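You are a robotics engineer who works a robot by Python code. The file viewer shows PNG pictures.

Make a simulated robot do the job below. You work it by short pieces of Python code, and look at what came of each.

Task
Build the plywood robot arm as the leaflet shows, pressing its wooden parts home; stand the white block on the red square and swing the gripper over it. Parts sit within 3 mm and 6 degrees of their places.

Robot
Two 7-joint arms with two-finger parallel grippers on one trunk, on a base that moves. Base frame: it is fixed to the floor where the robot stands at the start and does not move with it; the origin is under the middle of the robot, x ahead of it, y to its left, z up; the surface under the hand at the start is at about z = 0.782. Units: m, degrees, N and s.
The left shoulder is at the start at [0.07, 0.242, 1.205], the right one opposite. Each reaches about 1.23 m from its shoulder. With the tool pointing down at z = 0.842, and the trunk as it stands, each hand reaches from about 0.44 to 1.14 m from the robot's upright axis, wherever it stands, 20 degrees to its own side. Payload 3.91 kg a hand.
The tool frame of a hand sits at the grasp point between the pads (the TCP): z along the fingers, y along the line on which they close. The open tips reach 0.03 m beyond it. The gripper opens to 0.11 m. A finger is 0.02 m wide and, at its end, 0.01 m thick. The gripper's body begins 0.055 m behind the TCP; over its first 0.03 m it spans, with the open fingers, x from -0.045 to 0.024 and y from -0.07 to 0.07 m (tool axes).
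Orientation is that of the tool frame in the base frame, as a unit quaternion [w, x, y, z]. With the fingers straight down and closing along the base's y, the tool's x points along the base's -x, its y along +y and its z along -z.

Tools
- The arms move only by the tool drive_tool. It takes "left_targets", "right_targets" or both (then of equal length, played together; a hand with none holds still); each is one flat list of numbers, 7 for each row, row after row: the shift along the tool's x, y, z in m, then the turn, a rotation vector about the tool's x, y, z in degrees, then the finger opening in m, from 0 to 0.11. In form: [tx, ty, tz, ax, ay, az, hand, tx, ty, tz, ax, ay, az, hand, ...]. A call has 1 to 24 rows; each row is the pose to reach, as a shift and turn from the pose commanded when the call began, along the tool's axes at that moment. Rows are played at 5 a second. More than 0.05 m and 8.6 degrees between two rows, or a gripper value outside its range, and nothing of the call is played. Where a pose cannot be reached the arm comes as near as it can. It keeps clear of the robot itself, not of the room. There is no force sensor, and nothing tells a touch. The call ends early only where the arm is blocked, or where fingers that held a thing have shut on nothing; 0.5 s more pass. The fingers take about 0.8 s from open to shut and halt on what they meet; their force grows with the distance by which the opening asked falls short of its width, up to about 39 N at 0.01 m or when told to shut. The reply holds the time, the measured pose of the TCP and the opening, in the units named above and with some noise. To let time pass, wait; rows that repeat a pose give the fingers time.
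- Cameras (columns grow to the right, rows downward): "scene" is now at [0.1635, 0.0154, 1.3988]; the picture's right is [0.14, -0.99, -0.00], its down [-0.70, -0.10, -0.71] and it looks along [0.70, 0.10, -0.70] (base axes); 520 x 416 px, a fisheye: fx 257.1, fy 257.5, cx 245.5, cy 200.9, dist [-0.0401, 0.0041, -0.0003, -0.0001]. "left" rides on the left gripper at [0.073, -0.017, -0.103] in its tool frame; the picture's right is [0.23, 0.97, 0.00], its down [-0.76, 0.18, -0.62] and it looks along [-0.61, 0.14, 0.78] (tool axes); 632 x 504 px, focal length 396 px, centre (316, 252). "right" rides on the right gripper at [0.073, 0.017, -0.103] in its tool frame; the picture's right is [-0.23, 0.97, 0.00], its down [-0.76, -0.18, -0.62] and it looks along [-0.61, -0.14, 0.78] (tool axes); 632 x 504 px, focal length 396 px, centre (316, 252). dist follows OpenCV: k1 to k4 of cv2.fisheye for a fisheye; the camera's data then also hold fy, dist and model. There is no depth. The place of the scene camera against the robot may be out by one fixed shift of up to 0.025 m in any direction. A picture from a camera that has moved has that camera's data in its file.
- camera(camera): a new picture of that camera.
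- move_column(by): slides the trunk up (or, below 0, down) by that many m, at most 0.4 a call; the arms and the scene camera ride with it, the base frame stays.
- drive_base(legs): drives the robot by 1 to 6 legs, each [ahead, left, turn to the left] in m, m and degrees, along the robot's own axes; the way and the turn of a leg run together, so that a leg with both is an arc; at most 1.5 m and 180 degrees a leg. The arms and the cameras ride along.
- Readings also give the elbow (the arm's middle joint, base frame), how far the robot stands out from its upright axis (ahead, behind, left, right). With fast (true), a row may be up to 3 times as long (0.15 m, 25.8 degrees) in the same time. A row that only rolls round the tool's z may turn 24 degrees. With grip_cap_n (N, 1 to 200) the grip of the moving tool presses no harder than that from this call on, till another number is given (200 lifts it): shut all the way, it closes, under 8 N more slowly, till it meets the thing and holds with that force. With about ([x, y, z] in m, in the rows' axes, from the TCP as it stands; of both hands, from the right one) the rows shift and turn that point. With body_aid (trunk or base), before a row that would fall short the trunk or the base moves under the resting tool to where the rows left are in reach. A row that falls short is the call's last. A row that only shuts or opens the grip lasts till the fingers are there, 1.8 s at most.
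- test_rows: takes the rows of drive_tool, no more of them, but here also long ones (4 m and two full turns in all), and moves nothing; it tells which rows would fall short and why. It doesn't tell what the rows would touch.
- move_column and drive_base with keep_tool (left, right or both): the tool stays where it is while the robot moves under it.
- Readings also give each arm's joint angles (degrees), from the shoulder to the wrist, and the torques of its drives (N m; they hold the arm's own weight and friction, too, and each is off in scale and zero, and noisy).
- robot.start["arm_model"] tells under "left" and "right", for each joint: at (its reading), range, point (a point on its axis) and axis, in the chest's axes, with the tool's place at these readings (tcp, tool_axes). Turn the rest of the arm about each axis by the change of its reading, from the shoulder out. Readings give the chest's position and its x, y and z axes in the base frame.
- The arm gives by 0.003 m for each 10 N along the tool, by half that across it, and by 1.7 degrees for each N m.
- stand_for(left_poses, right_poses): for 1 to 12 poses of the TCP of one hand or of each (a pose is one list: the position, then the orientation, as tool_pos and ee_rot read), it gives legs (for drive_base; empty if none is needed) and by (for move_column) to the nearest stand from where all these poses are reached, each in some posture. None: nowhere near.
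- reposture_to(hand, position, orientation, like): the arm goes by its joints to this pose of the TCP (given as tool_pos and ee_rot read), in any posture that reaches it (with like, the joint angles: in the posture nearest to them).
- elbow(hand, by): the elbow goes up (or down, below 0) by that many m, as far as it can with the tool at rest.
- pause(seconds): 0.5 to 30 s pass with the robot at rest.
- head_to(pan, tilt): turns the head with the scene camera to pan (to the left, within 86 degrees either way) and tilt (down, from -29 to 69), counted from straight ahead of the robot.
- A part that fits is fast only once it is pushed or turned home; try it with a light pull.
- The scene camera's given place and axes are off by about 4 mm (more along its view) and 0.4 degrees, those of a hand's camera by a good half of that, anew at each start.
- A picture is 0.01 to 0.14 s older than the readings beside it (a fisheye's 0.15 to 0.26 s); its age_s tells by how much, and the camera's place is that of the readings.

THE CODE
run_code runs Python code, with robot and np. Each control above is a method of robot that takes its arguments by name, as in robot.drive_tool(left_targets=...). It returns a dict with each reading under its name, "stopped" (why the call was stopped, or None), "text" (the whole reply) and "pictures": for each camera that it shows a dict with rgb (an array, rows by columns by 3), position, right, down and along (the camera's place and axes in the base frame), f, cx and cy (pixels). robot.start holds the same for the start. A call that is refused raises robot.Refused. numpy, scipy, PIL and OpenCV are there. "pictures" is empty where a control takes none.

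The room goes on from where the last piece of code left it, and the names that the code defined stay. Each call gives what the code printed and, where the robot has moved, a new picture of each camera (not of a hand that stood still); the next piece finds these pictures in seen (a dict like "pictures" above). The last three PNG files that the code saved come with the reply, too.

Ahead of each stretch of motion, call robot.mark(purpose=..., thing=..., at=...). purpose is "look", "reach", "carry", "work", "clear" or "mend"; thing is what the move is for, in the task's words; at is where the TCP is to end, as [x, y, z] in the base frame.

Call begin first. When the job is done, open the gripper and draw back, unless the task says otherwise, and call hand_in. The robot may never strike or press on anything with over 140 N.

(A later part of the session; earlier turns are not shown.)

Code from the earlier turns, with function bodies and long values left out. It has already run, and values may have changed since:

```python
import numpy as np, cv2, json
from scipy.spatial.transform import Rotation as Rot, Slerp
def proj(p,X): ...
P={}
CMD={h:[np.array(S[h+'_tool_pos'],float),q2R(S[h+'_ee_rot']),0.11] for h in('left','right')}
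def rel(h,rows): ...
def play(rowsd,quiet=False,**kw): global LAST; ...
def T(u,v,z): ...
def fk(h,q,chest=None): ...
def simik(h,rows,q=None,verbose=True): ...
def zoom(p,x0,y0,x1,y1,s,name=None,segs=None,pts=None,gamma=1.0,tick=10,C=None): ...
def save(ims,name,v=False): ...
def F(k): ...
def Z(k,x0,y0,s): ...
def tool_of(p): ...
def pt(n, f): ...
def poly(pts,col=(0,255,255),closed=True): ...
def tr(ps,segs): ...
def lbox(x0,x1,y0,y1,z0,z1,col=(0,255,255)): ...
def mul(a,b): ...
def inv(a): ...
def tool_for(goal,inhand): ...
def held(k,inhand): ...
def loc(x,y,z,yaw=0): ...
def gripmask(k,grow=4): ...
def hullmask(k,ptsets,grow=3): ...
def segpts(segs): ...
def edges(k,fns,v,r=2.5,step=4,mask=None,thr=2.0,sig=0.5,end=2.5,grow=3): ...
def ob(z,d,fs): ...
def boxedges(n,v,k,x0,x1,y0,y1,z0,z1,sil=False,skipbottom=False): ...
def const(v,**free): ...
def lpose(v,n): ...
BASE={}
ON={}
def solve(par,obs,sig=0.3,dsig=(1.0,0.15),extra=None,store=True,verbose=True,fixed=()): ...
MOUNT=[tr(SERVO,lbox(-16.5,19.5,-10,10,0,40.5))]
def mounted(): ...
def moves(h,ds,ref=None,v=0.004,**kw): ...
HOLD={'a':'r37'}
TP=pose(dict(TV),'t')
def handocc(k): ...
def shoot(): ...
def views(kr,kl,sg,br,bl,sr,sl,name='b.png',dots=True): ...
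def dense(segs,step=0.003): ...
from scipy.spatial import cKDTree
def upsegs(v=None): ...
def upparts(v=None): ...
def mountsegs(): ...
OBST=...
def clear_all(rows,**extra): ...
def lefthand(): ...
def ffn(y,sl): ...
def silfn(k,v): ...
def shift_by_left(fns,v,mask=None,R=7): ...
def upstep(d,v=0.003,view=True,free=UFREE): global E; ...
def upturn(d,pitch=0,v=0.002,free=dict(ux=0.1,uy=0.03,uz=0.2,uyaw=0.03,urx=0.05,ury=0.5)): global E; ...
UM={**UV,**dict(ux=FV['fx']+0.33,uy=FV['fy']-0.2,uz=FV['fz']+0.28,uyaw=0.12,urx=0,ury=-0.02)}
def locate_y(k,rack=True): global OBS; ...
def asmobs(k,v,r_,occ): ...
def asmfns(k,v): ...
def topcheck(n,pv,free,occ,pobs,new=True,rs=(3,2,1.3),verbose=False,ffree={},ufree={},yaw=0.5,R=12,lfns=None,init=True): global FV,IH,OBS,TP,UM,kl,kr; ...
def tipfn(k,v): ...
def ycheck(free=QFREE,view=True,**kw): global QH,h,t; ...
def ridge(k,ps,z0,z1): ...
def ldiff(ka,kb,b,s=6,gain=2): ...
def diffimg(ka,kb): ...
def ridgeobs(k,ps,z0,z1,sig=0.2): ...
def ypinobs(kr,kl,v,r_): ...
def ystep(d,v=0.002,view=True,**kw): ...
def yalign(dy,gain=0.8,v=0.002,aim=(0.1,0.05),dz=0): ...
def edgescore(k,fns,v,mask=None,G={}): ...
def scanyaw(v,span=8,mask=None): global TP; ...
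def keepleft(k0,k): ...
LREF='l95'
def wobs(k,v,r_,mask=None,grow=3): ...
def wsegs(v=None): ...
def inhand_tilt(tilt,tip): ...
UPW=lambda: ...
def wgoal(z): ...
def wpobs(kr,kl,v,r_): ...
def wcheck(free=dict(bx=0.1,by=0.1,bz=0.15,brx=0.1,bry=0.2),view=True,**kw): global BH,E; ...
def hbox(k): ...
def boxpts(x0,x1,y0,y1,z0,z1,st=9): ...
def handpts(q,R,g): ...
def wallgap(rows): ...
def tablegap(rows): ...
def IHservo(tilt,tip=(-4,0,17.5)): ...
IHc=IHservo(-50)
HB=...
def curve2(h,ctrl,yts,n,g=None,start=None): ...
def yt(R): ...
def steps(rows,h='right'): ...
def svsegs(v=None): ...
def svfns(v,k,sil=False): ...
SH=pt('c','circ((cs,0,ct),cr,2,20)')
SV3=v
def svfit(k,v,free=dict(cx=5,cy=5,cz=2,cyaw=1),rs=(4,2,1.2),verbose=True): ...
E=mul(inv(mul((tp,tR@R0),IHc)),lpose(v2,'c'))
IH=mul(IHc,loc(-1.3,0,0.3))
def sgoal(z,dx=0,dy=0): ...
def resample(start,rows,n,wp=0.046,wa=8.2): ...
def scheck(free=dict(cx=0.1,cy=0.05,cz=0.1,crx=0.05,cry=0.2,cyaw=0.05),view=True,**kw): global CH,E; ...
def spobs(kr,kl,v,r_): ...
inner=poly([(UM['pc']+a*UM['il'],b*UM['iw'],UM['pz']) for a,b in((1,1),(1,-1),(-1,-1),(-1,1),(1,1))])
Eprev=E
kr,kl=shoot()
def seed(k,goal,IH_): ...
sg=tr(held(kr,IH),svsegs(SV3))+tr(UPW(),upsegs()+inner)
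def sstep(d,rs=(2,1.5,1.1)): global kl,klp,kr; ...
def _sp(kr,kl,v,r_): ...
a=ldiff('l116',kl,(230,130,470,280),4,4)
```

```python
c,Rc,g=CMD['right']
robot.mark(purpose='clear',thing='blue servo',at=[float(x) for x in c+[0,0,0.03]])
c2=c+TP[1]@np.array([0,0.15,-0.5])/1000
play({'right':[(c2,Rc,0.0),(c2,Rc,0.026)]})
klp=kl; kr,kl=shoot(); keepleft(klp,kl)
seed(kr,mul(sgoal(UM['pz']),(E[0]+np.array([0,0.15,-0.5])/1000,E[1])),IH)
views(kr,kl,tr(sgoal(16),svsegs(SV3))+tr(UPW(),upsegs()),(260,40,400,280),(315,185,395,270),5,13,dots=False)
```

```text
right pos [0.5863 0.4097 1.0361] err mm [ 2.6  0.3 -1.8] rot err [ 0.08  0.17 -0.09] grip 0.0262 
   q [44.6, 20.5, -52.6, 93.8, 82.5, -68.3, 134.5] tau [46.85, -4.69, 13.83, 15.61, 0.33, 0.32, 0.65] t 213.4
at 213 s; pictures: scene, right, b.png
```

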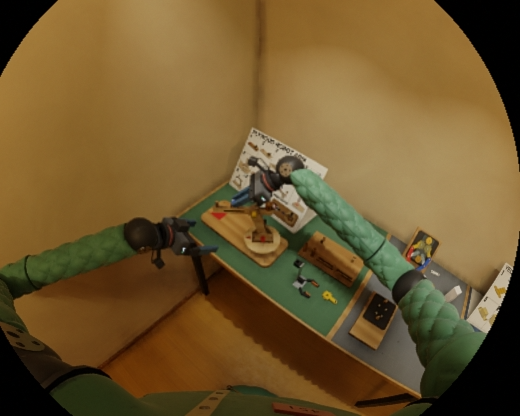

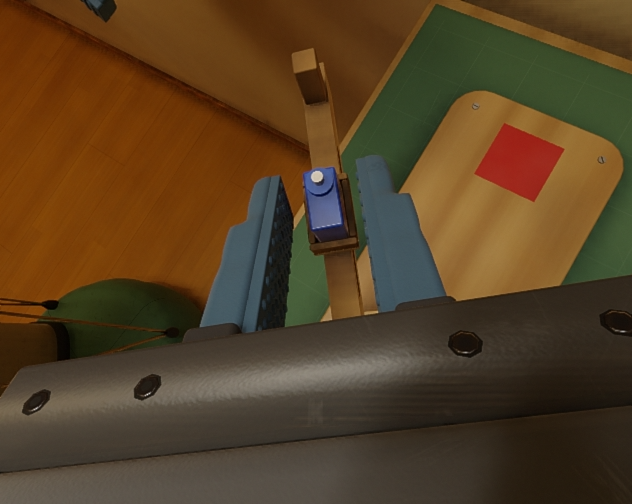

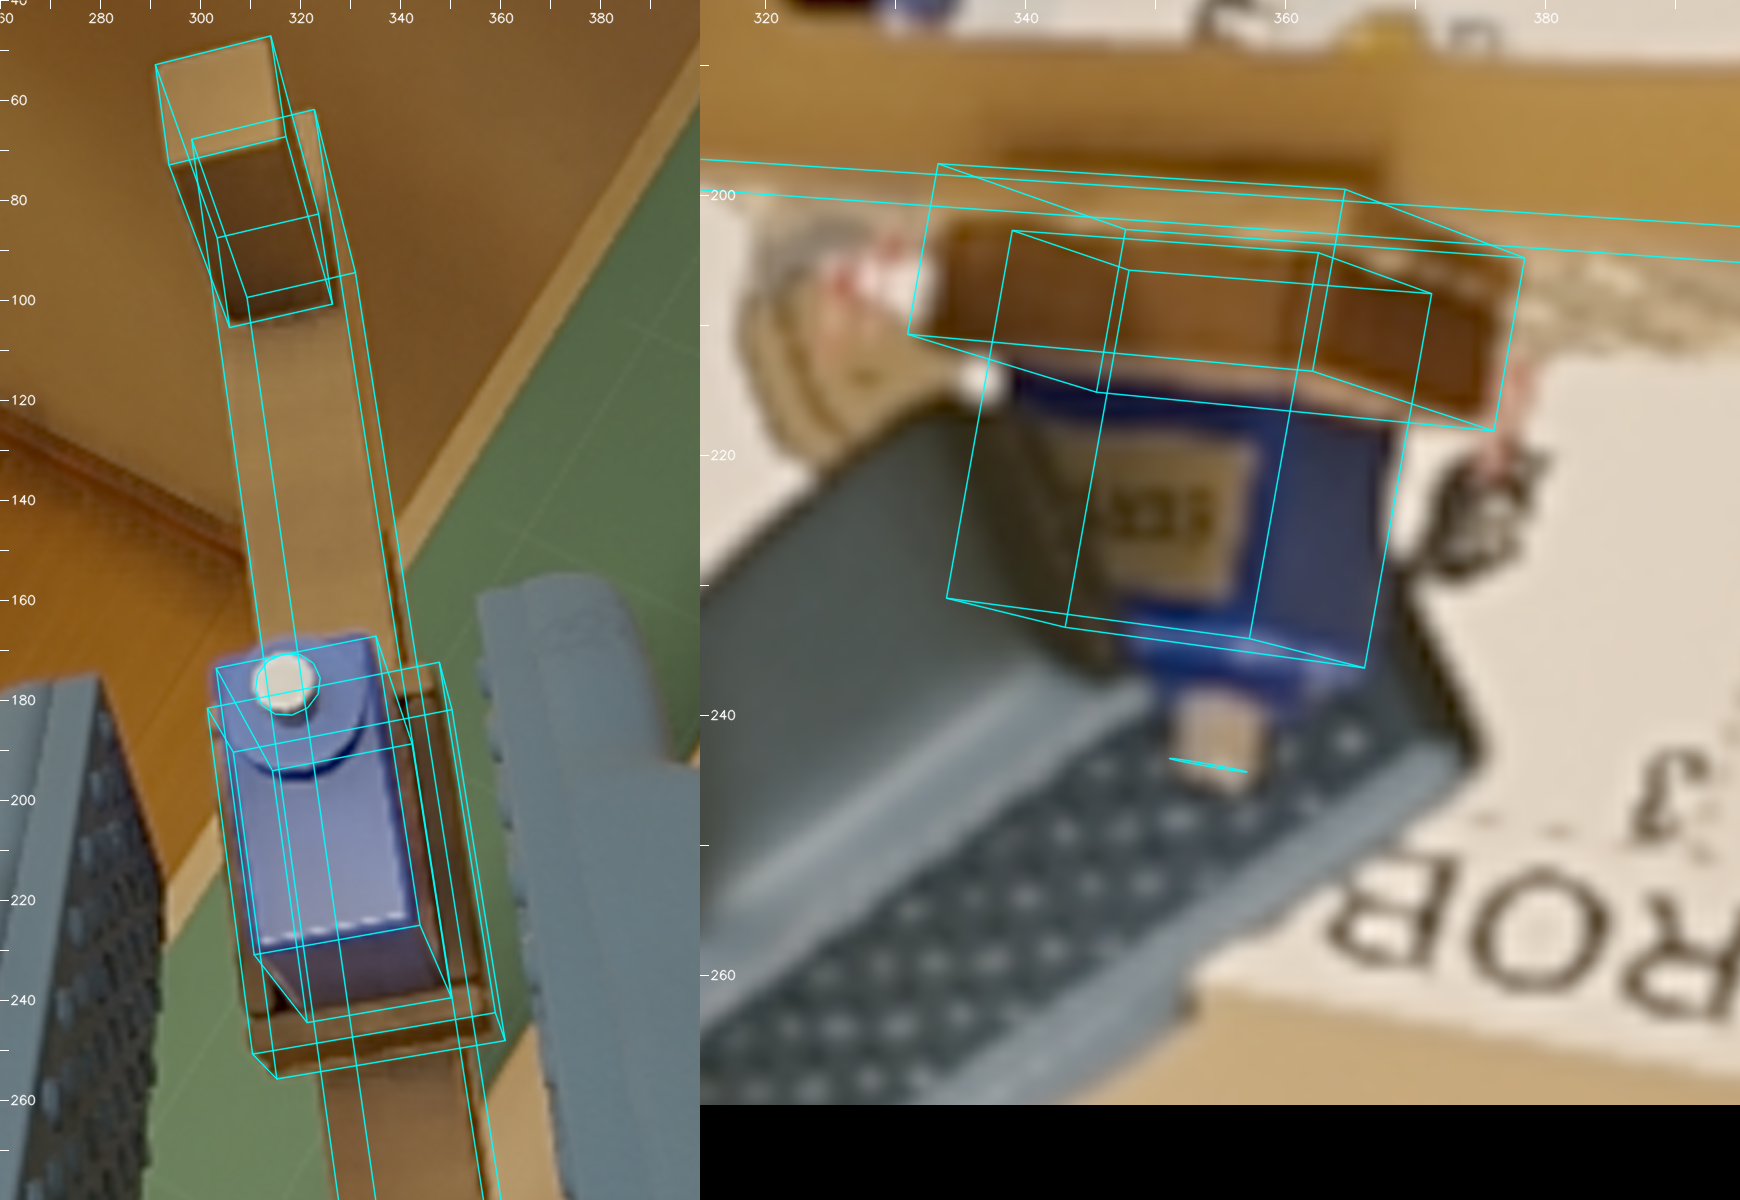

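```python
MOUNT.append(tr(mul(inv(TP),sgoal(16)),svsegs(SV3)))
G0=np.array([0.675,0.16,0.83])
ims=[]
cand=[]
for k in P:
    if P[k]['cam']=='scene': continue
    try: c=F(k)
    except Exception: continue
    d=G0-c['position']
    if d@c['along']<0.05: continue
    uv=proj(c,G0)[0]
    if 0<uv[0]<632 and 0<uv[1]<504 and not gripmask(k,0)[int(uv[1]),int(uv[0])]: cand.append((k,np.round(uv).tolist(),round(np.linalg.norm(d),3),np.round(d/np.linalg.norm(d),2).tolist()))
for c in cand: print(c)
```

```text
('r14', [265.0, 246.0], np.float64(0.292), [-0.42, -0.45, -0.79])
('r15', [89.0, 79.0], np.float64(0.22), [-0.45, -0.25, -0.86])
('r18', [68.0, 90.0], np.float64(0.251), [-0.49, -0.28, -0.83])
('r19', [123.0, 326.0], np.float64(0.336), [0.23, -0.78, -0.59])
('r21', [116.0, 334.0], np.float64(0.333), [0.22, -0.79, -0.57])
('r22', [114.0, 340.0], np.float64(0.329), [0.22, -0.8, -0.56])
('r28', [155.0, 324.0], np.float64(0.321), [0.28, -0.74, -0.61])
('r29', [151.0, 330.0], np.float64(0.315), [0.3, -0.75, -0.59])
('r34', [611.0, 129.0], np.float64(0.415), [-0.78, 0.4, -0.49])
('r90', [571.0, 101.0], np.float64(0.234), [-0.87, 0.29, -0.39])
('r91', [617.0, 130.0], np.float64(0.21), [-0.92, 0.25, -0.31])
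('r92', [610.0, 130.0], np.float64(0.211), [-0.91, 0.26, -0.31])
('r93', [574.0, 34.0], np.float64(0.233), [-0.84, 0.24, -0.49])
at 213 s; pictures: none, as the robot has not moved
```

```python
save([zoom('r14',170,150,370,330,5,gamma=0.6),zoom('r15',0,0,220,200,4,gamma=0.6)],'a.png')
save([zoom('r90',440,0,632,220,4.5,gamma=0.6),zoom('r34',520,60,632,200,7,gamma=0.6)],'b.png')
save([zoom('r18',0,0,200,200,4.5,gamma=0.6),zoom('r28',90,250,240,390,6,gamma=0.6)],'c.png')
```

```text
at 213 s; pictures: a.png, b.png, c.png
```

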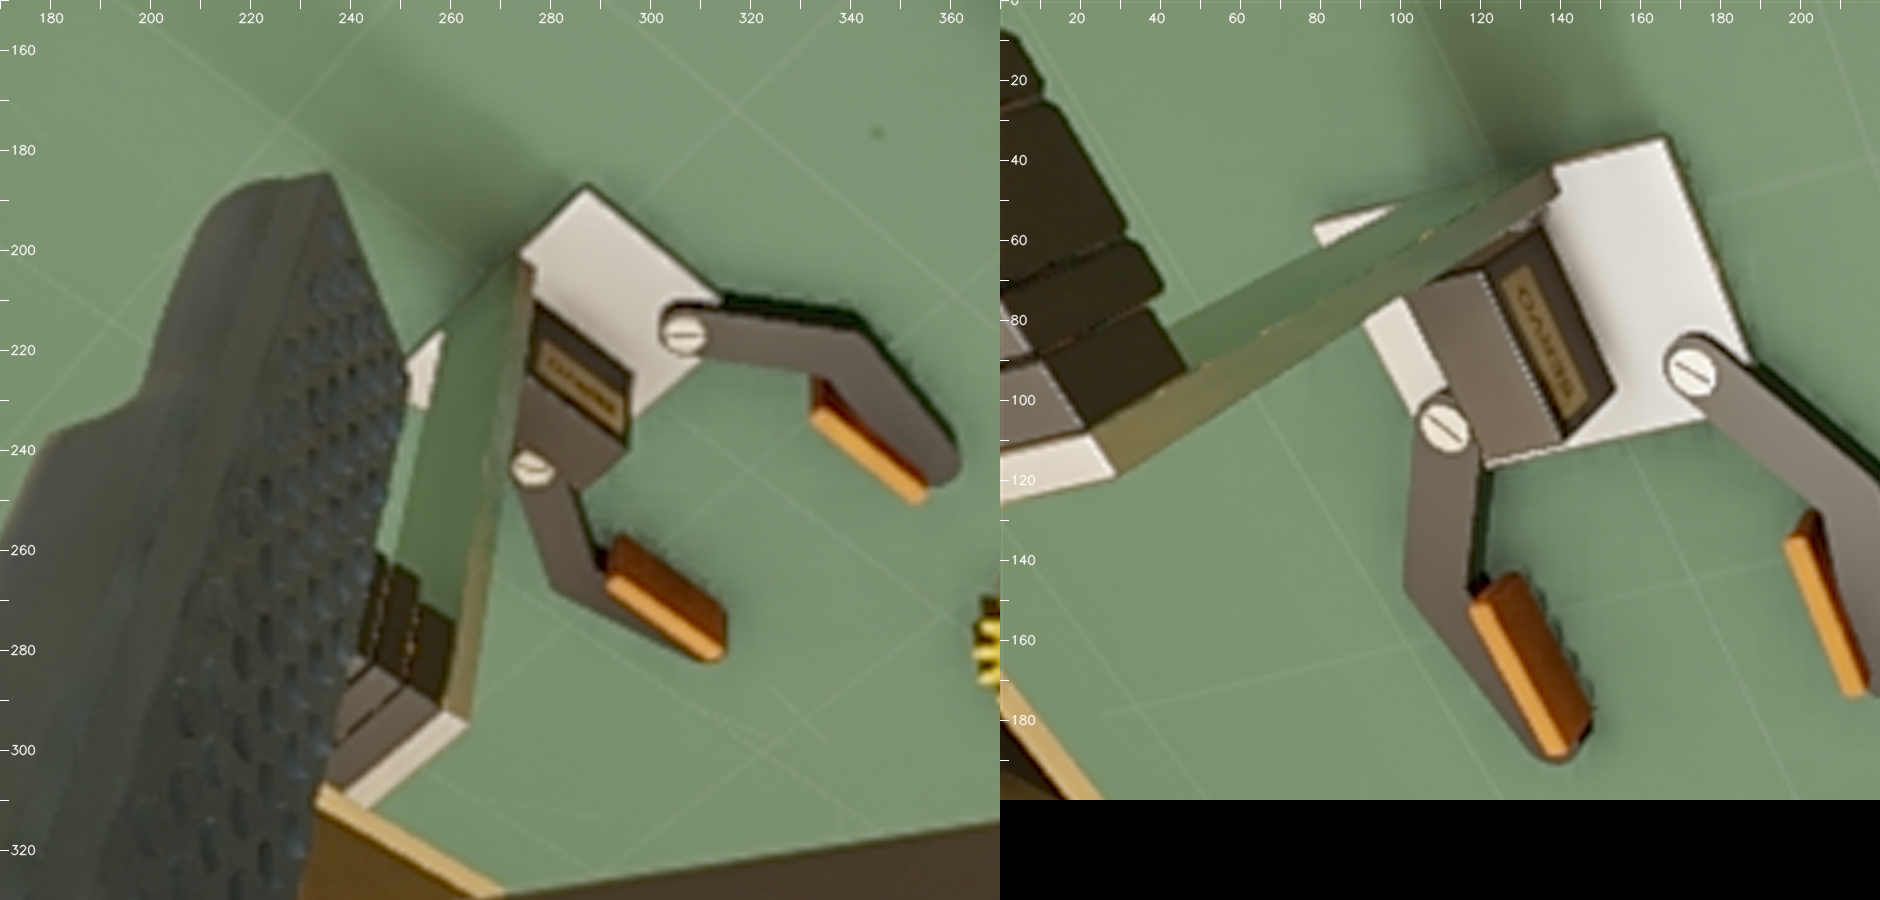

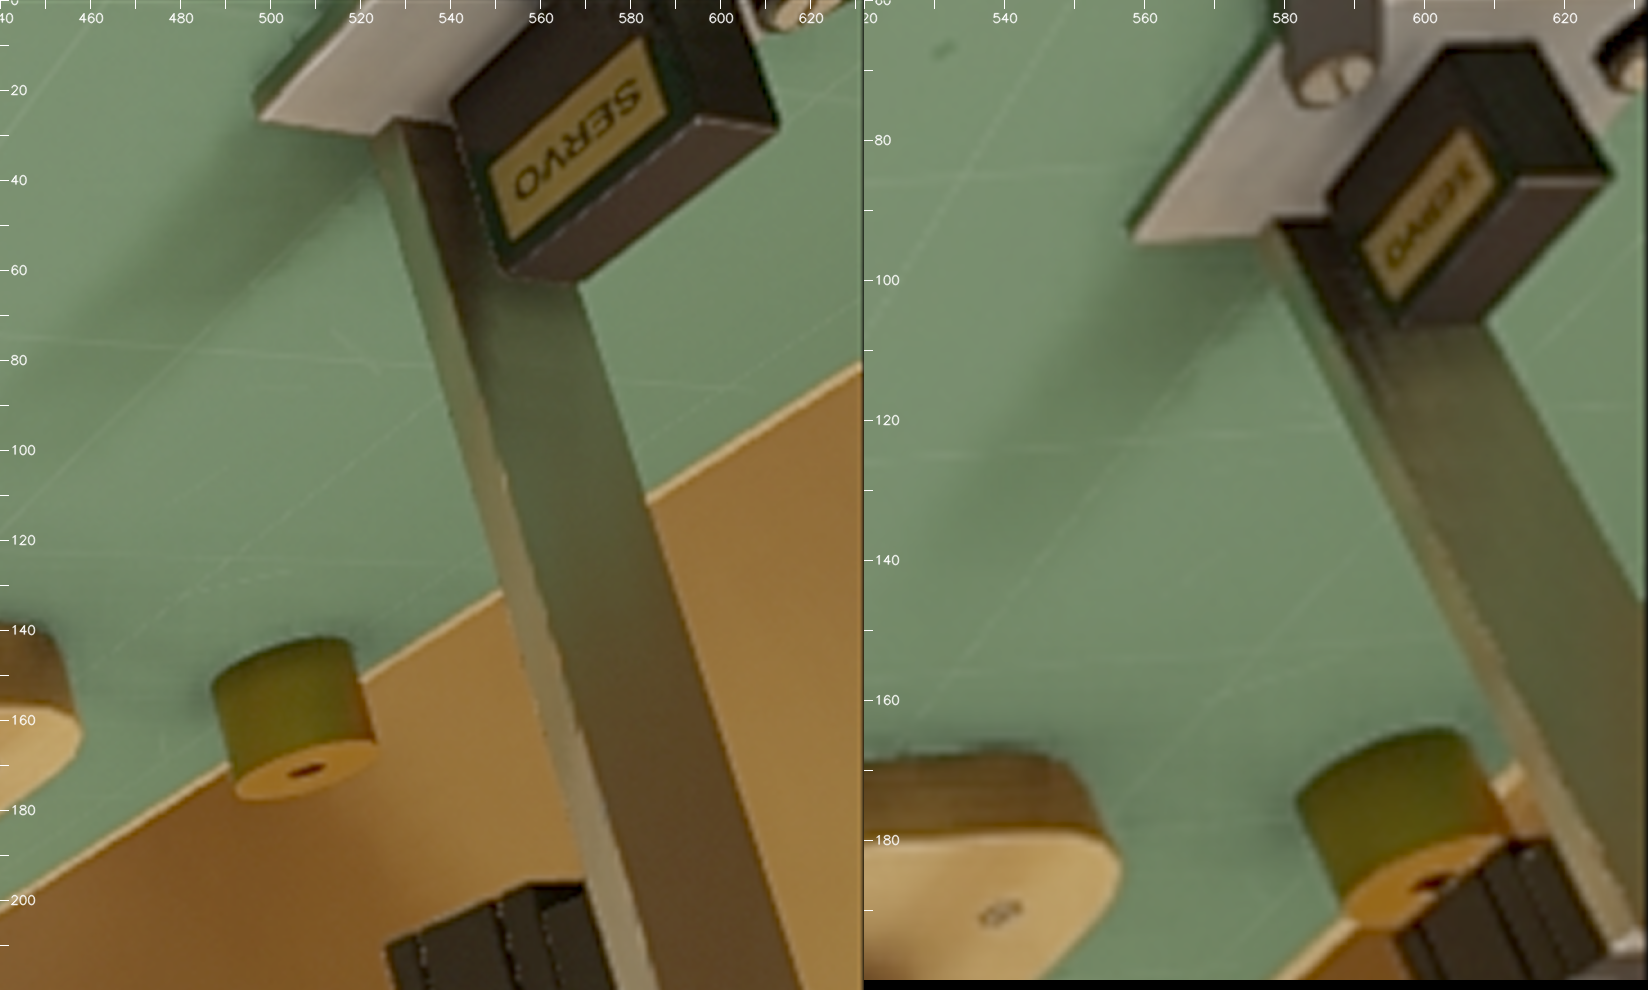

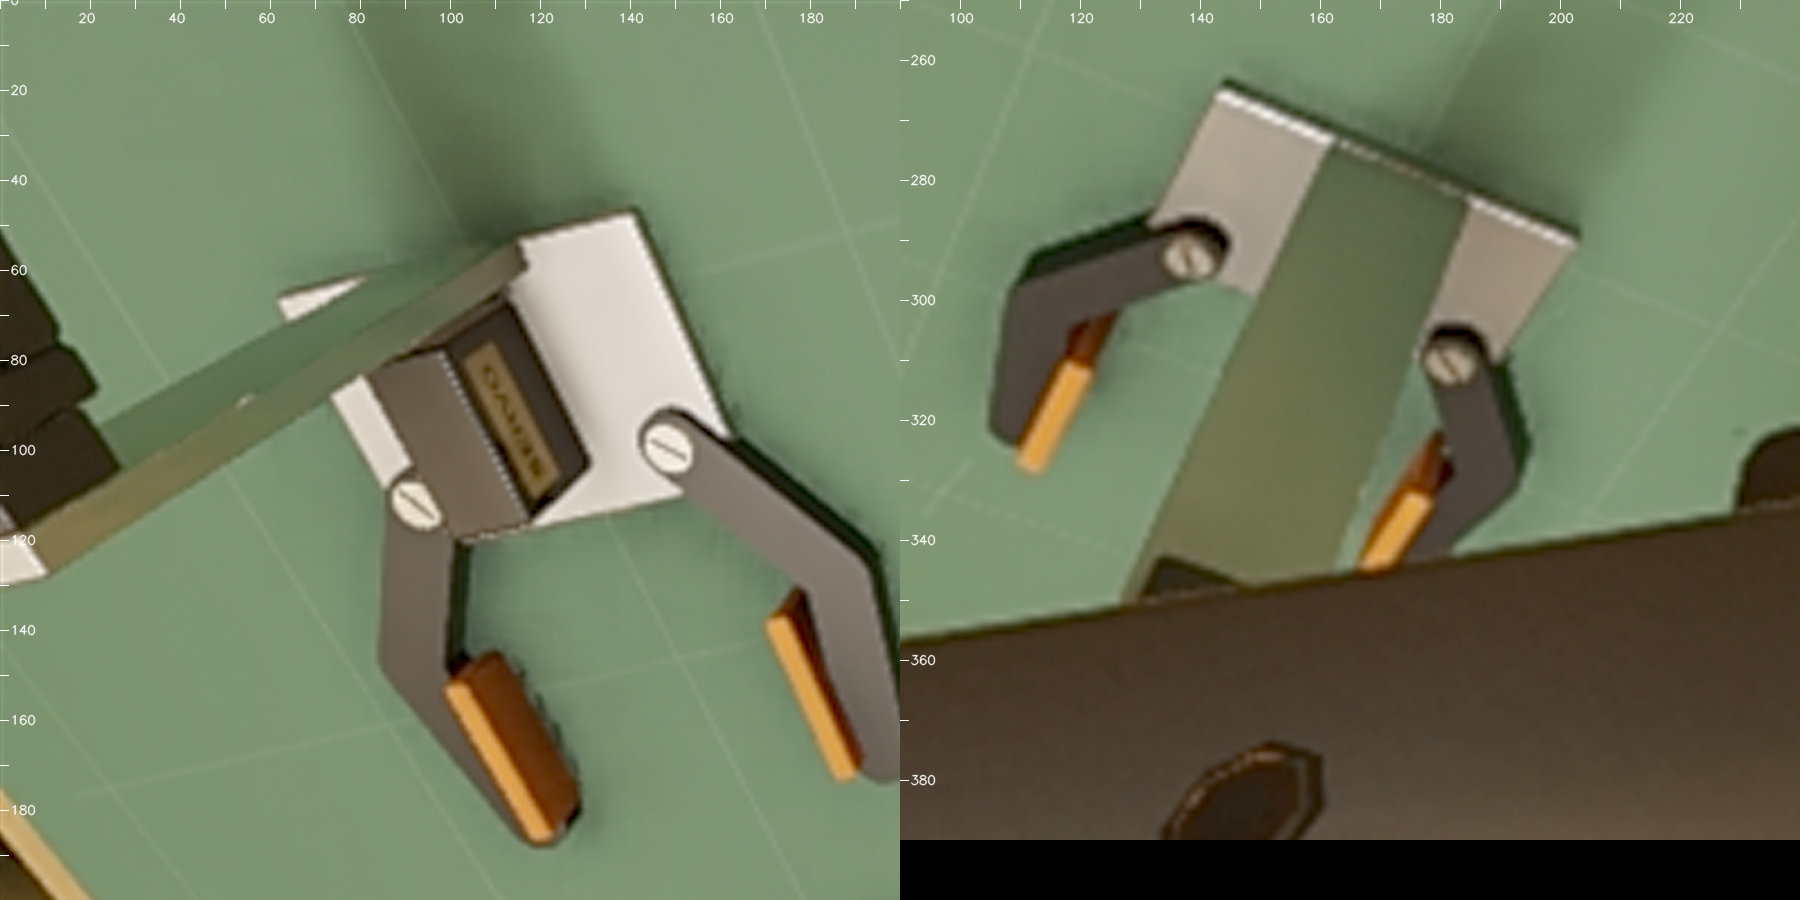

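```python
S0=T(0.706,-0.027,0.875)
cand=[]
for k in P:
    if P[k]['cam']=='scene': continue
    c=F(k); d=S0-c['position']
    if d@c['along']<0.05: continue
    uv=proj(c,S0)[0]
    if 0<uv[0]<632 and 0<uv[1]<504 and not gripmask(k,0)[int(uv[1]),int(uv[0])]: cand.append((k,np.round(uv).tolist(),round(float(np.linalg.norm(d)),3),np.round(d/np.linalg.norm(d),2).tolist()))
for c in cand: print(c)
save([zoom('r90',500,160,632,300,6,gamma=0.5),zoom('r93',500,80,632,240,6,gamma=0.5)],'a.png')
```

```text
('l9', [91.0, 57.0], 0.418, [0.9, -0.32, -0.3])
('l10', [91.0, 56.0], 0.419, [0.9, -0.32, -0.3])
('l11', [91.0, 56.0], 0.418, [0.9, -0.32, -0.3])
('l12', [91.0, 56.0], 0.418, [0.9, -0.32, -0.3])
('l13', [91.0, 56.0], 0.418, [0.9, -0.32, -0.3])
('r14', [259.0, 270.0], 0.247, [-0.46, -0.48, -0.75])
('r15', [50.0, 80.0], 0.175, [-0.51, -0.25, -0.82])
('l15', [91.0, 58.0], 0.418, [0.9, -0.32, -0.3])
('r18', [29.0, 94.0], 0.206, [-0.54, -0.28, -0.79])
('l18', [92.0, 58.0], 0.419, [0.9, -0.32, -0.31])
('l19', [91.0, 58.0], 0.419, [0.9, -0.32, -0.3])
('l21', [91.0, 58.0], 0.419, [0.9, -0.32, -0.3])
('l22', [91.0, 58.0], 0.419, [0.9, -0.32, -0.3])
('l23', [93.0, 58.0], 0.42, [0.9, -0.32, -0.3])
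('l24', [91.0, 59.0], 0.42, [0.9, -0.32, -0.3])
('l25', [91.0, 59.0], 0.42, [0.9, -0.32, -0.3])
('l26', [93.0, 58.0], 0.418, [0.9, -0.32, -0.3])
('l28', [90.0, 57.0], 0.419, [0.9, -0.32, -0.3])
('l29', [91.0, 58.0], 0.419, [0.9, -0.32, -0.3])
('l30', [91.0, 58.0], 0.419, [0.9, -0.32, -0.3])
('l31', [91.0, 58.0], 0.419, [0.9, -0.32, -0.3])
('l32', [90.0, 57.0], 0.419, [0.9, -0.32, -0.3])
('l33', [93.0, 60.0], 0.418, [0.9, -0.32, -0.3])
('r34', [611.0, 183.0], 0.392, [-0.79, 0.45, -0.4])
('l38', [90.0, 56.0], 0.419, [0.9, -0.32, -0.3])
('l39', [91.0, 56.0], 0.419, [0.9, -0.32, -0.3])
('l40', [90.0, 56.0], 0.419, [0.9, -0.32, -0.3])
('l41', [91.0, 56.0], 0.419, [0.9, -0.32, -0.3])
('l42', [91.0, 56.0], 0.419, [0.9, -0.32, -0.3])
('l43', [90.0, 56.0], 0.419, [0.9, -0.32, -0.3])
('l44', [91.0, 56.0], 0.419, [0.9, -0.32, -0.3])
('l45', [91.0, 56.0], 0.419, [0.9, -0.32, -0.3])
('l46', [92.0, 56.0], 0.419, [0.9, -0.32, -0.3])
('l47', [90.0, 56.0], 0.419, [0.9, -0.32, -0.3])
('l48', [91.0, 56.0], 0.419, [0.9, -0.32, -0.3])
('l49', [91.0, 57.0], 0.418, [0.9, -0.32, -0.3])
('l50', [91.0, 57.0], 0.418, [0.9, -0.32, -0.3])
('l51', [91.0, 59.0], 0.418, [0.9, -0.32, -0.3])
('l52', [91.0, 57.0], 0.418, [0.9, -0.32, -0.3])
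('l53', [91.0, 56.0], 0.419, [0.9, -0.32, -0.3])
('l54', [91.0, 58.0], 0.419, [0.9, -0.32, -0.3])
('l55', [91.0, 56.0], 0.419, [0.9, -0.32, -0.3])
('l56', [91.0, 56.0], 0.419, [0.9, -0.32, -0.3])
('l57', [92.0, 56.0], 0.419, [0.9, -0.32, -0.3])
('l58', [91.0, 56.0], 0.419, [0.9, -0.32, -0.3])
('l59', [91.0, 56.0], 0.419, [0.9, -0.32, -0.3])
('l60', [91.0, 56.0], 0.419, [0.9, -0.32, -0.3])
('l61', [91.0, 56.0], 0.419, [0.9, -0.32, -0.3])
('l62', [91.0, 56.0], 0.419, [0.9, -0.32, -0.3])
('l63', [91.0, 56.0], 0.419, [0.9, -0.32, -0.3])
('l64', [92.0, 56.0], 0.419, [0.9, -0.32, -0.3])
('l65', [90.0, 56.0], 0.419, [0.9, -0.32, -0.3])
('l66', [90.0, 56.0], 0.419, [0.9, -0.32, -0.3])
('l67', [90.0, 57.0], 0.418, [0.9, -0.32, -0.3])
('l68', [91.0, 56.0], 0.419, [0.9, -0.32, -0.3])
('l69', [91.0, 56.0], 0.419, [0.9, -0.32, -0.3])
('l70', [91.0, 56.0], 0.419, [0.9, -0.32, -0.3])
('l71', [91.0, 56.0], 0.419, [0.9, -0.32, -0.3])
('l72', [91.0, 56.0], 0.419, [0.9, -0.32, -0.3])
('l73', [91.0, 56.0], 0.419, [0.9, -0.32, -0.3])
('l74', [91.0, 56.0], 0.419, [0.9, -0.32, -0.3])
('l75', [91.0, 56.0], 0.419, [0.9, -0.32, -0.3])
('l76', [91.0, 58.0], 0.418, [0.9, -0.32, -0.3])
('l77', [91.0, 58.0], 0.418, [0.9, -0.32, -0.3])
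('l78', [91.0, 58.0], 0.418, [0.9, -0.32, -0.3])
('l79', [91.0, 56.0], 0.418, [0.9, -0.32, -0.3])
('l80', [90.0, 57.0], 0.419, [0.9, -0.32, -0.3])
('l81', [91.0, 57.0], 0.419, [0.9, -0.32, -0.3])
('l82', [91.0, 56.0], 0.419, [0.9, -0.32, -0.3])
('l83', [91.0, 56.0], 0.419, [0.9, -0.32, -0.3])
('l84', [91.0, 56.0], 0.419, [0.9, -0.32, -0.3])
('l85', [91.0, 56.0], 0.419, [0.9, -0.32, -0.3])
('l86', [91.0, 56.0], 0.419, [0.9, -0.32, -0.3])
('l87', [91.0, 56.0], 0.419, [0.9, -0.32, -0.3])
('l88', [91.0, 56.0], 0.419, [0.9, -0.32, -0.3])
('l89', [91.0, 56.0], 0.419, [0.9, -0.32, -0.3])
('r90', [560.0, 199.0], 0.215, [-0.9, 0.37, -0.21])
('l90', [75.0, 18.0], 0.458, [0.88, -0.31, -0.36])
('r91', [606.0, 243.0], 0.195, [-0.94, 0.33, -0.1])
('l91', [76.0, 18.0], 0.458, [0.88, -0.31, -0.36])
('r92', [599.0, 242.0], 0.196, [-0.93, 0.34, -0.11])
('l92', [76.0, 18.0], 0.458, [0.88, -0.31, -0.36])
('r93', [563.0, 135.0], 0.209, [-0.88, 0.33, -0.34])
('l93', [76.0, 18.0], 0.458, [0.88, -0.31, -0.36])
('l94', [76.0, 17.0], 0.459, [0.88, -0.31, -0.36])
('l95', [76.0, 17.0], 0.459, [0.88, -0.31, -0.36])
('l96', [76.0, 17.0], 0.459, [0.88, -0.31, -0.36])
('l97', [76.0, 17.0], 0.459, [0.88, -0.31, -0.36])
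('l98', [76.0, 17.0], 0.459, [0.88, -0.31, -0.36])
('l99', [76.0, 17.0], 0.459, [0.88, -0.31, -0.36])
('l100', [76.0, 17.0], 0.459, [0.88, -0.31, -0.36])
('l101', [75.0, 17.0], 0.459, [0.88, -0.31, -0.36])
('l102', [76.0, 17.0], 0.459, [0.88, -0.31, -0.36])
('l103', [76.0, 17.0], 0.459, [0.88, -0.31, -0.36])
('l104', [75.0, 17.0], 0.459, [0.88, -0.31, -0.36])
('l105', [76.0, 17.0], 0.459, [0.88, -0.31, -0.36])
('l106', [76.0, 18.0], 0.458, [0.88, -0.31, -0.36])
('l107', [76.0, 17.0], 0.459, [0.88, -0.31, -0.36])
('l108', [75.0, 17.0], 0.459, [0.88, -0.31, -0.36])
('l109', [76.0, 17.0], 0.459, [0.88, -0.31, -0.36])
('l110', [76.0, 17.0], 0.459, [0.88, -0.31, -0.36])
('l111', [76.0, 17.0], 0.459, [0.88, -0.31, -0.36])
('l112', [76.0, 18.0], 0.458, [0.88, -0.31, -0.36])
('l113', [77.0, 19.0], 0.458, [0.88, -0.31, -0.36])
('l114', [78.0, 19.0], 0.458, [0.88, -0.31, -0.36])
('l115', [78.0, 19.0], 0.458, [0.88, -0.31, -0.36])
('l116', [76.0, 17.0], 0.459, [0.88, -0.31, -0.36])
('l117', [75.0, 17.0], 0.459, [0.88, -0.31, -0.36])
('l118', [76.0, 17.0], 0.459, [0.88, -0.31, -0.36])
('l119', [76.0, 17.0], 0.459, [0.88, -0.31, -0.36])
('l120', [76.0, 17.0], 0.459, [0.88, -0.31, -0.36])
('l121', [76.0, 17.0], 0.459, [0.88, -0.31, -0.36])
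at 213 s; pictures: a.png
```

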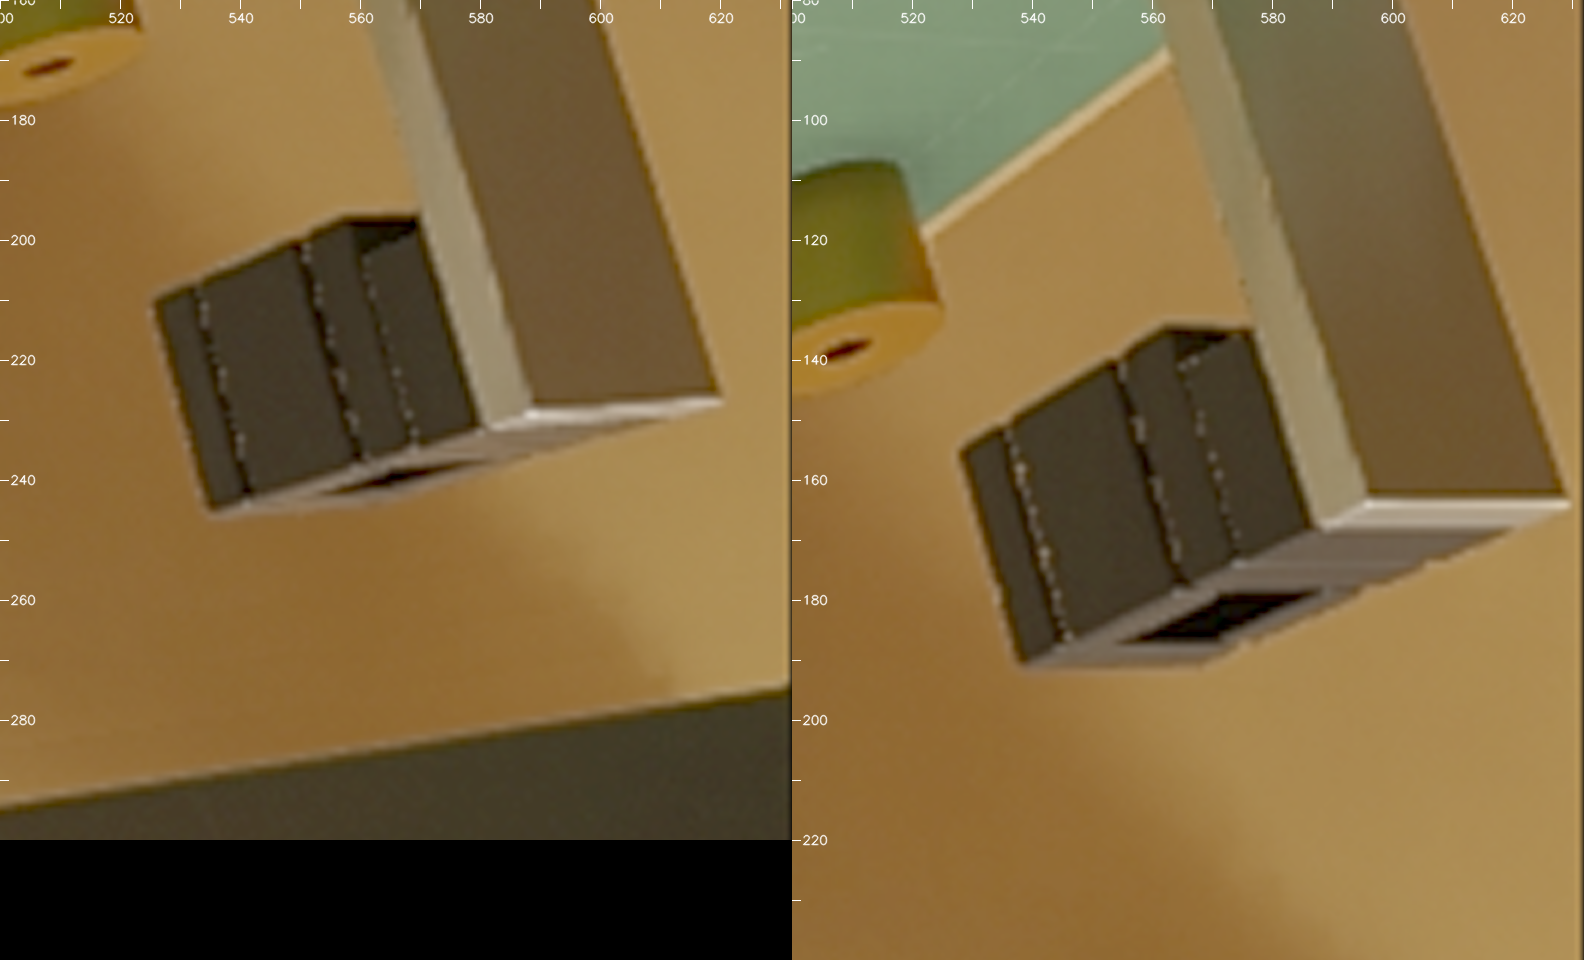

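```python
HOLD.clear(); print('g' in BASE,'g' in ON)
gm={'srb':'(-gs,gs,-gh)','srt':'(-gs,gs,0)','sfb':'(gs,gs,-gh)','sft':'(gs,gs,0)','srtm':'(-gs,-gs,0)','h0':'(g0,gw,0)','h1':'(g1,gw,0)','h1m':'(g1,-gw,0)',
 'i1':'(-gi,gi,0)','i2':'(-gi,-gi,0)','i3':'(gi,-gi,0)','i4':'(gi,gi,0)','bp':'(g0,gbw,-gH+gbt)','bm':'(g0,-gbw,-gH+gbt)','bh':'(g0,gw,-gH+gbt)',
 'sp':'(gsx,gsy,-gH+gsz)','sm':'(gsx,-gsy,-gH+gsz)','pr':'(gp0,gpy,-gH+gpz)','pf':'(gp1,gpy,-gH+gpz)','mr':'(gp0,-gpy,-gH+gpz)','mf':'(gp1,-gpy,-gH+gpz)','v1':'(gv1,gvw,-gH+gvz)','v2':'(gv1,-gvw,-gH+gvz)','kp':'(gkx,gky,-gH+gkz)','km':'(gkx,-gky,-gH+gkz)'}
gf={k:pt('g',e) for k,e in gm.items()}
o=ob(Z('r90',500,160,6),dict(srb=(150,300),srt=(207,517),sfb=(343,213),sft=(418,448),srtm=(385,508),h0=(484,428),h1=(530,410),h1m=(725,399)),gf)
o+=ob(Z('r93',500-792/6,80,6),dict(srb=(957,452),srt=(1020,668),sfb=(1165,322),sft=(1243,564),srtm=(1205,668),h0=(1316,527),h1=(1368,500),h1m=(1571,499),i1=(1112,643),i2=(1222,642),i3=(1330,592),i4=(1218,593)),gf)
o+=ob(Z('r90',440,0,4.5),dict(bp=(258,120),bh=(372,135),v1=(698,115),v2=(782,126)),gf)
o+=ob(Z('r14',170,150,5),dict(bp=(588,186),bh=(518,255),h1=(470,722),h0=(445,706),sp=(684,334),sm=(533,468),pf=(922,497),pr=(815,410),mr=(612,575),mf=(718,655),v1=(628,449),kp=(857,335),km=(552,587)),gf)
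o+=ob(Z('r15',0,0,4),dict(bp=(668,135),bm=(312,222),bh=(552,167),h1=(118,477),h0=(88,430),sft=(40,355),sp=(692,373),sm=(444,426),pr=(797,537),pf=(858,695),mr=(478,600),mf=(560,755),v1=(566,440),v2=(485,460),km=(403,588)),gf)
o+=ob(Z('r28',90-150,250,6),dict(bp=(1580,240),bm=(1218,92),sm=(1190,257),sp=(1450,362),mr=(1078,367),mf=(1030,470),km=(1012,288),kp=(1520,475)),gf)
g0_=dict(gx=685,gy=175,gz=885,gyaw=-74,gs=9.5,gi=5.5,gh=16,g0=16,g1=20,gw=9,gH=102,gbt=3,gbw=23,gsx=45,gsy=17,gsz=9,gp0=65,gp1=88,gpy=20,gpz=14,gv1=44,gvw=6,gvz=23,gkx=65,gky=30,gkz=8)
GV=solve(const(g0_,**{k:20 for k in g0_ if k!='gbt'},gbt=1),o,sig=0.5,extra=lambda v:np.array([(v['gz']-v['gH']-782.5)/0.5]),store=False)
OG0=o
def gparts(v=None):
    v=v or GV; b=-v['gH']
    return [lbox(-v['gs'],v['gs'],-v['gs'],v['gs'],-v['gh'],0),lbox(v['gs'],v['g0'],-v['gw'],v['gw'],-v['gh']+3,0),lbox(v['g0'],v['g1'],-v['gw'],v['gw'],b,0),lbox(v['g0'],v['gsx']+4,-v['gbw'],v['gbw'],b,b+v['gbt']),lbox(v['g1'],v['gv1'],-v['gvw'],v['gvw'],b,b+v['gvz'])]+[lbox(v['gp0'],v['gp1'],s_*v['gpy']-1.5,s_*v['gpy']+1.5,b,b+v['gpz']) for s_ in(-1,1)]+[poly([(v['gsx'],s_*(v['gsy']+4),b+v['gkz']),(v['gkx'],s_*v['gky'],b+v['gkz']),(v['gp1']+2,s_*(v['gpy']+5),b+v['gkz'])]) for s_ in(-1,1)]
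def gsegs(v=None):
    v=v or GV; return sum(gparts(v),[])+lbox(-v['gi'],v['gi'],-v['gi'],v['gi'],-v['gh'],0)
GP=lpose(GV,'g')
save([zoom('r14',190,150,380,330,5,segs=tr(GP,gsegs()),gamma=0.6),zoom('r90',460,0,632,260,3.5,segs=tr(GP,gsegs()),gamma=0.6)],'a.png')
```

```text
False False
gx=669.29±0.74, gy=179.95±0.67, gz=889.80±0.59, gyaw=-74.65±0.16, gs=9.94±0.09, gi=5.11±0.11, gh=19.31±0.17, g0=15.88±0.15, g1=19.67±0.14, gw=9.92±0.13, gH=107.48±0.68, gbt=2.17±0.82, gbw=25.75±0.21, gsx=43.33±0.30, gsy=18.93±0.17, gsz=7.42±0.90, gp0=67.24±0.38, gp1=93.42±0.48, gpy=25.24±0.17, gpz=11.84±0.92, gv1=44.44±0.24, gvw=5.72±0.15, gvz=24.74±0.79, gkx=64.25±0.43, gky=38.07±0.26, gkz=6.21±0.96 | n 60 rms px 0.46
  large: 3 [(17, 'r93', 571.7, 187.0, [-1.8, 0.1]), (19, 'r93', 571.0, 178.8, [2.2, -0.4]), (59, 'r28', 193.3, 329.2, [0.2, 1.4])]
   r14 [-0.32 -0.28  1.54  0.1   0.09  0.11]
   r15 [ 0.34 -1.15 -0.74  0.02  0.15  0.1 ]
   r28 [ 0.28  0.15  0.18  0.03 -0.1   0.  ]
   r90 [-0.16  0.87  0.31  0.25 -0.12 -0.11]
   r93 [-0.09  0.28 -0.19 -0.05 -0.05 -0.11]
at 213 s; pictures: a.png
```

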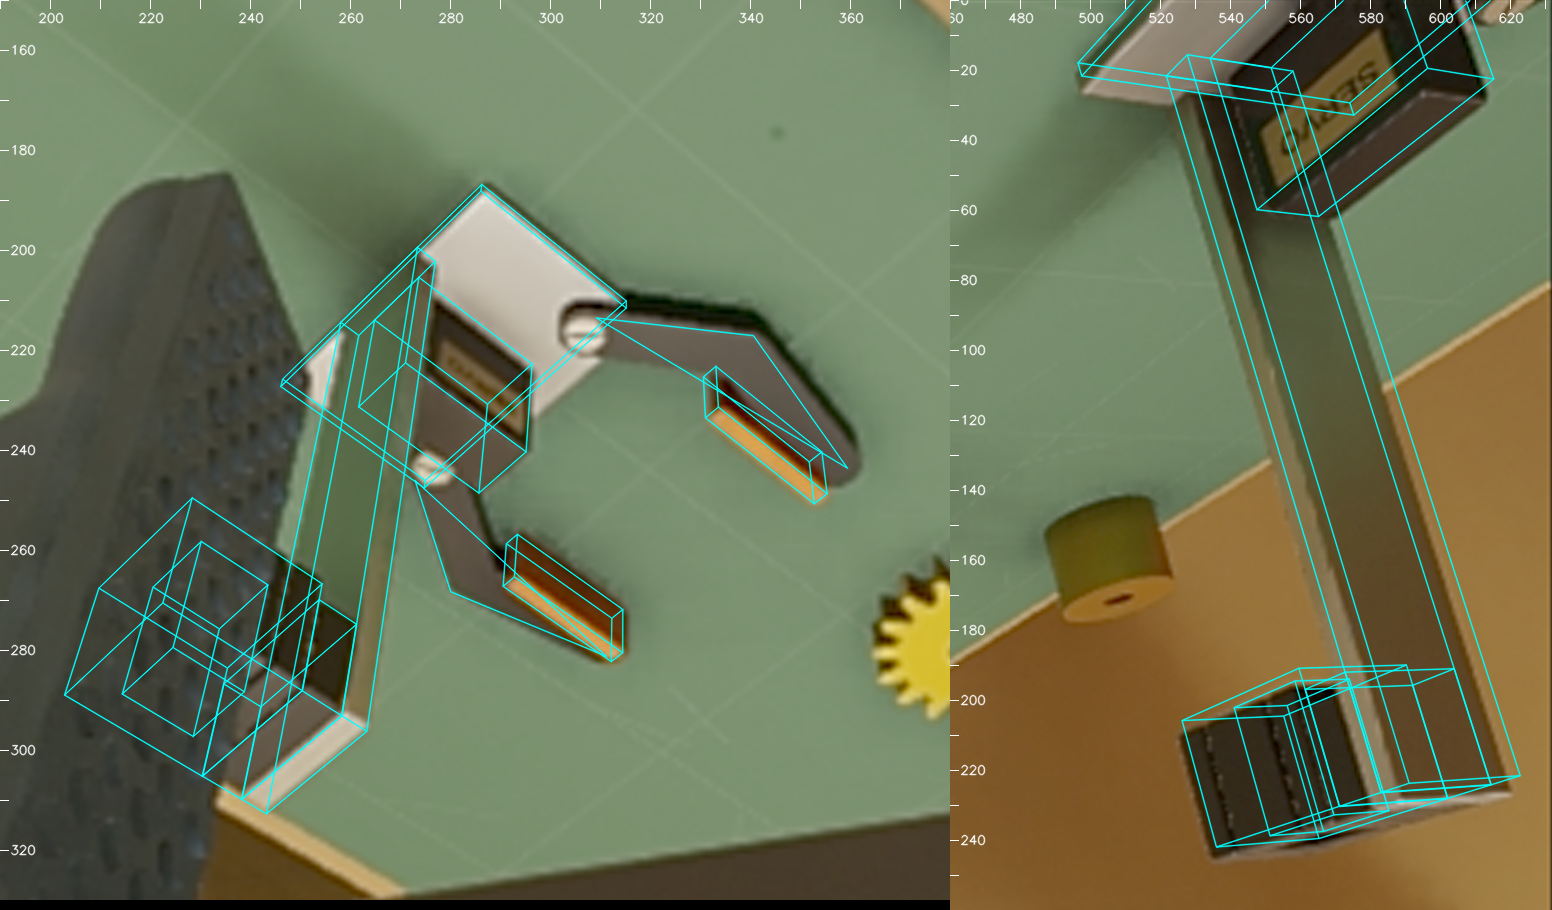

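```python
GV['gi']=5.6
IHg=mul(inhand_tilt(-30,(-5,0,-9.5)),loc(0,0,0,180))
pg,Rg=tool_for(GP,IHg); print(pg,yt(Rg)); 
tip=pg+Rg[:,2]*0.03; print('tip in part',GP[1].T@(tip-GP[0])*1000,'cam in part',GP[1].T@(pg+Rg@np.array([0.073,0.017,-0.103])-GP[0])*1000)
print(np.round(inv(IHc)[0]*1000+inv(IHc)[1]@np.array([0,0,-30]),2))
```

```text
[0.6666 0.1896 0.9063] [105.3483 -30.       0.    ]
tip in part [ 5.   0.  -9.5] cam in part [  1.7199 -17.     142.1814]
[ 4.   0.  17.5]
at 213 s; pictures: none, as the robot has not moved
```

```python
OBST['gp']=tr(GP,gsegs())
c,Rc,g=CMD['right']
s1=(c+np.array([0,0,0.012])-Rc[:,2]*0.004,Rc,0.027); s2=(c+np.array([0,0,0.030])-Rc[:,2]*0.012,Rc,0.028)
pre=pg+np.array([0,0,0.04])
fine=curve2('right',[s2[0]+np.array([0.02,-0.03,0.05]),pre+np.array([0,0,0.16]),pre],[tuple(yt(Rc)),(36,10,0),tuple(yt(Rg))],1500,0.04,start=s2)
rowsB=[s1,s2]+resample(s2,fine,20); steps(rowsB)
clear_all(rowsB,left=lefthand()); out=simik('right',rowsB); print([round(o[0][5]) for o in out]); qpick=simik('right',rowsB+[(pg,Rg,0.04)])[-1][0]
r=robot.test_rows(right_targets=rel('right',rowsB+[(pg,Rg,0.04)])); print(r['text'])
```

```text
mm [15, 24, 8, 9, 10, 11, 12, 13, 14, 16, 17, 17, 18, 18, 19, 19, 19, 19, 19, 20, 21, 22] deg [0.0, 0.0, 7.6, 7.6, 7.5, 7.6, 7.5, 7.6, 7.5, 7.6, 7.5, 7.6, 7.6, 7.5, 7.6, 7.6, 7.5, 7.6, 7.5, 7.6, 7.7, 7.5]
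gp [233, 248, 257, 263, 257, 249, 240, 231, 222, 212, 201, 190, 178, 165, 152, 137, 122, 105, 87, 68, 48, 27]
tubes [260, 276, 285, 293, 299, 292, 284, 276, 268, 259, 250, 241, 231, 220, 209, 197, 184, 169, 154, 138, 121, 106]
leaf [201, 212, 220, 227, 234, 240, 245, 250, 254, 258, 258, 257, 255, 253, 250, 243, 236, 228, 220, 212, 203, 194]
disp [461, 466, 488, 509, 528, 530, 528, 521, 512, 501, 489, 476, 463, 451, 436, 421, 408, 398, 391, 386, 384, 382]
mount [8, 26, 31, 36, 42, 48, 55, 63, 61, 59, 58, 60, 66, 75, 85, 97, 97, 89, 84, 78, 66, 54]
left [123, 133, 139, 146, 155, 157, 159, 164, 170, 171, 169, 169, 170, 173, 177, 182, 184, 179, 175, 170, 162, 152]
right end q [  63.   29.  -88.  101.   75. -113.   19.] elbow(T) [ 0.8003 -0.3988  1.1874] max elbow v -0.34024744358487913 min elbow z 1.0606157170564705 max err 3.0486309449767356e-06
[-69, -70, -76, -81, -86, -90, -94, -97, -99, -101, -102, -103, -104, -105, -105, -106, -106, -107, -108, -110, -111, -113]
right end q [  61.   29.  -89.   99.   72. -110.   18.] elbow(T) [ 0.7927 -0.3966  1.1715] max elbow v -0.34024744358487913 min elbow z 1.0606157170564705 max err 3.0486309449767356e-06
every row is in reach
at 213 s; pictures: scene
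```

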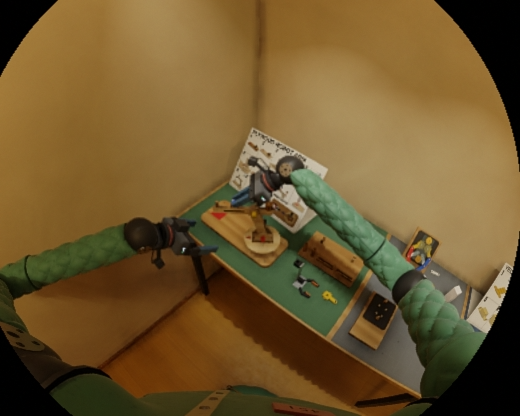

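```python
print(HB.min(0),HB.max(0))
clear_all([(pg+np.array([0,0,dz]),Rg,0.04) for dz in (0.03,0.02,0.01,0)])
t,Rt,pts,axs=fk('right',qpick); M=np.concatenate(mounted()); Md=dense(mountsegs()); tree=cKDTree(Md)
chain=list(pts[3:])+[t]
for a,b in zip(chain[:-1],chain[1:]):
    X=np.linspace(a,b,30); print(np.round(a,3),round(tree.query(X)[0].min()*1000))
```

```text
[-98. -57.  55.] [ 48.  57. 240.]
gp [19, 12, 10, 10]
tubes [101, 96, 91, 87]
leaf [190, 185, 181, 176]
disp [382, 382, 382, 382]
mount [52, 48, 43, 37]
[ 0.872 -0.158  1.171] 399
[ 0.816 -0.009  1.131] 95
[0.636 0.274 1.081] 92
[0.643 0.247 1.033] 98
at 213 s; pictures: none, as the robot has not moved
```

```python
robot.mark(purpose='clear',thing='blue servo',at=[float(x) for x in s2[0]])
play({'right':rowsB[:2]},quiet=True)
robot.mark(purpose='reach',thing='gripper',at=[float(x) for x in pg])
play({'right':rowsB[2:]})
klp=kl; kr,kl=shoot(); keepleft(klp,kl); KL_S=kl
save([zoom(kr,200,20,440,260,4,segs=tr(GP,gsegs()),gamma=0.6),zoom(kl,230,130,470,280,3.8,segs=tr(sgoal(16),svsegs(SV3))+tr(wgoal(-25.3),wsegs()),gamma=0.6)],'b.png')
```

```text
right pos [0.6642 0.1874 0.9467] err mm [-2.4 -2.2  0.4] rot err [-0.1   0.05 -0.06] grip 0.0409 
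   q [74.8, 28.5, -102.7, 101.5, 83.2, -101.4, 21.9] tau [48.55, -5.01, 17.1, 8.24, 0.04, -0.83, 0.55] t 219.3
at 219 s; pictures: scene, right, b.png
```

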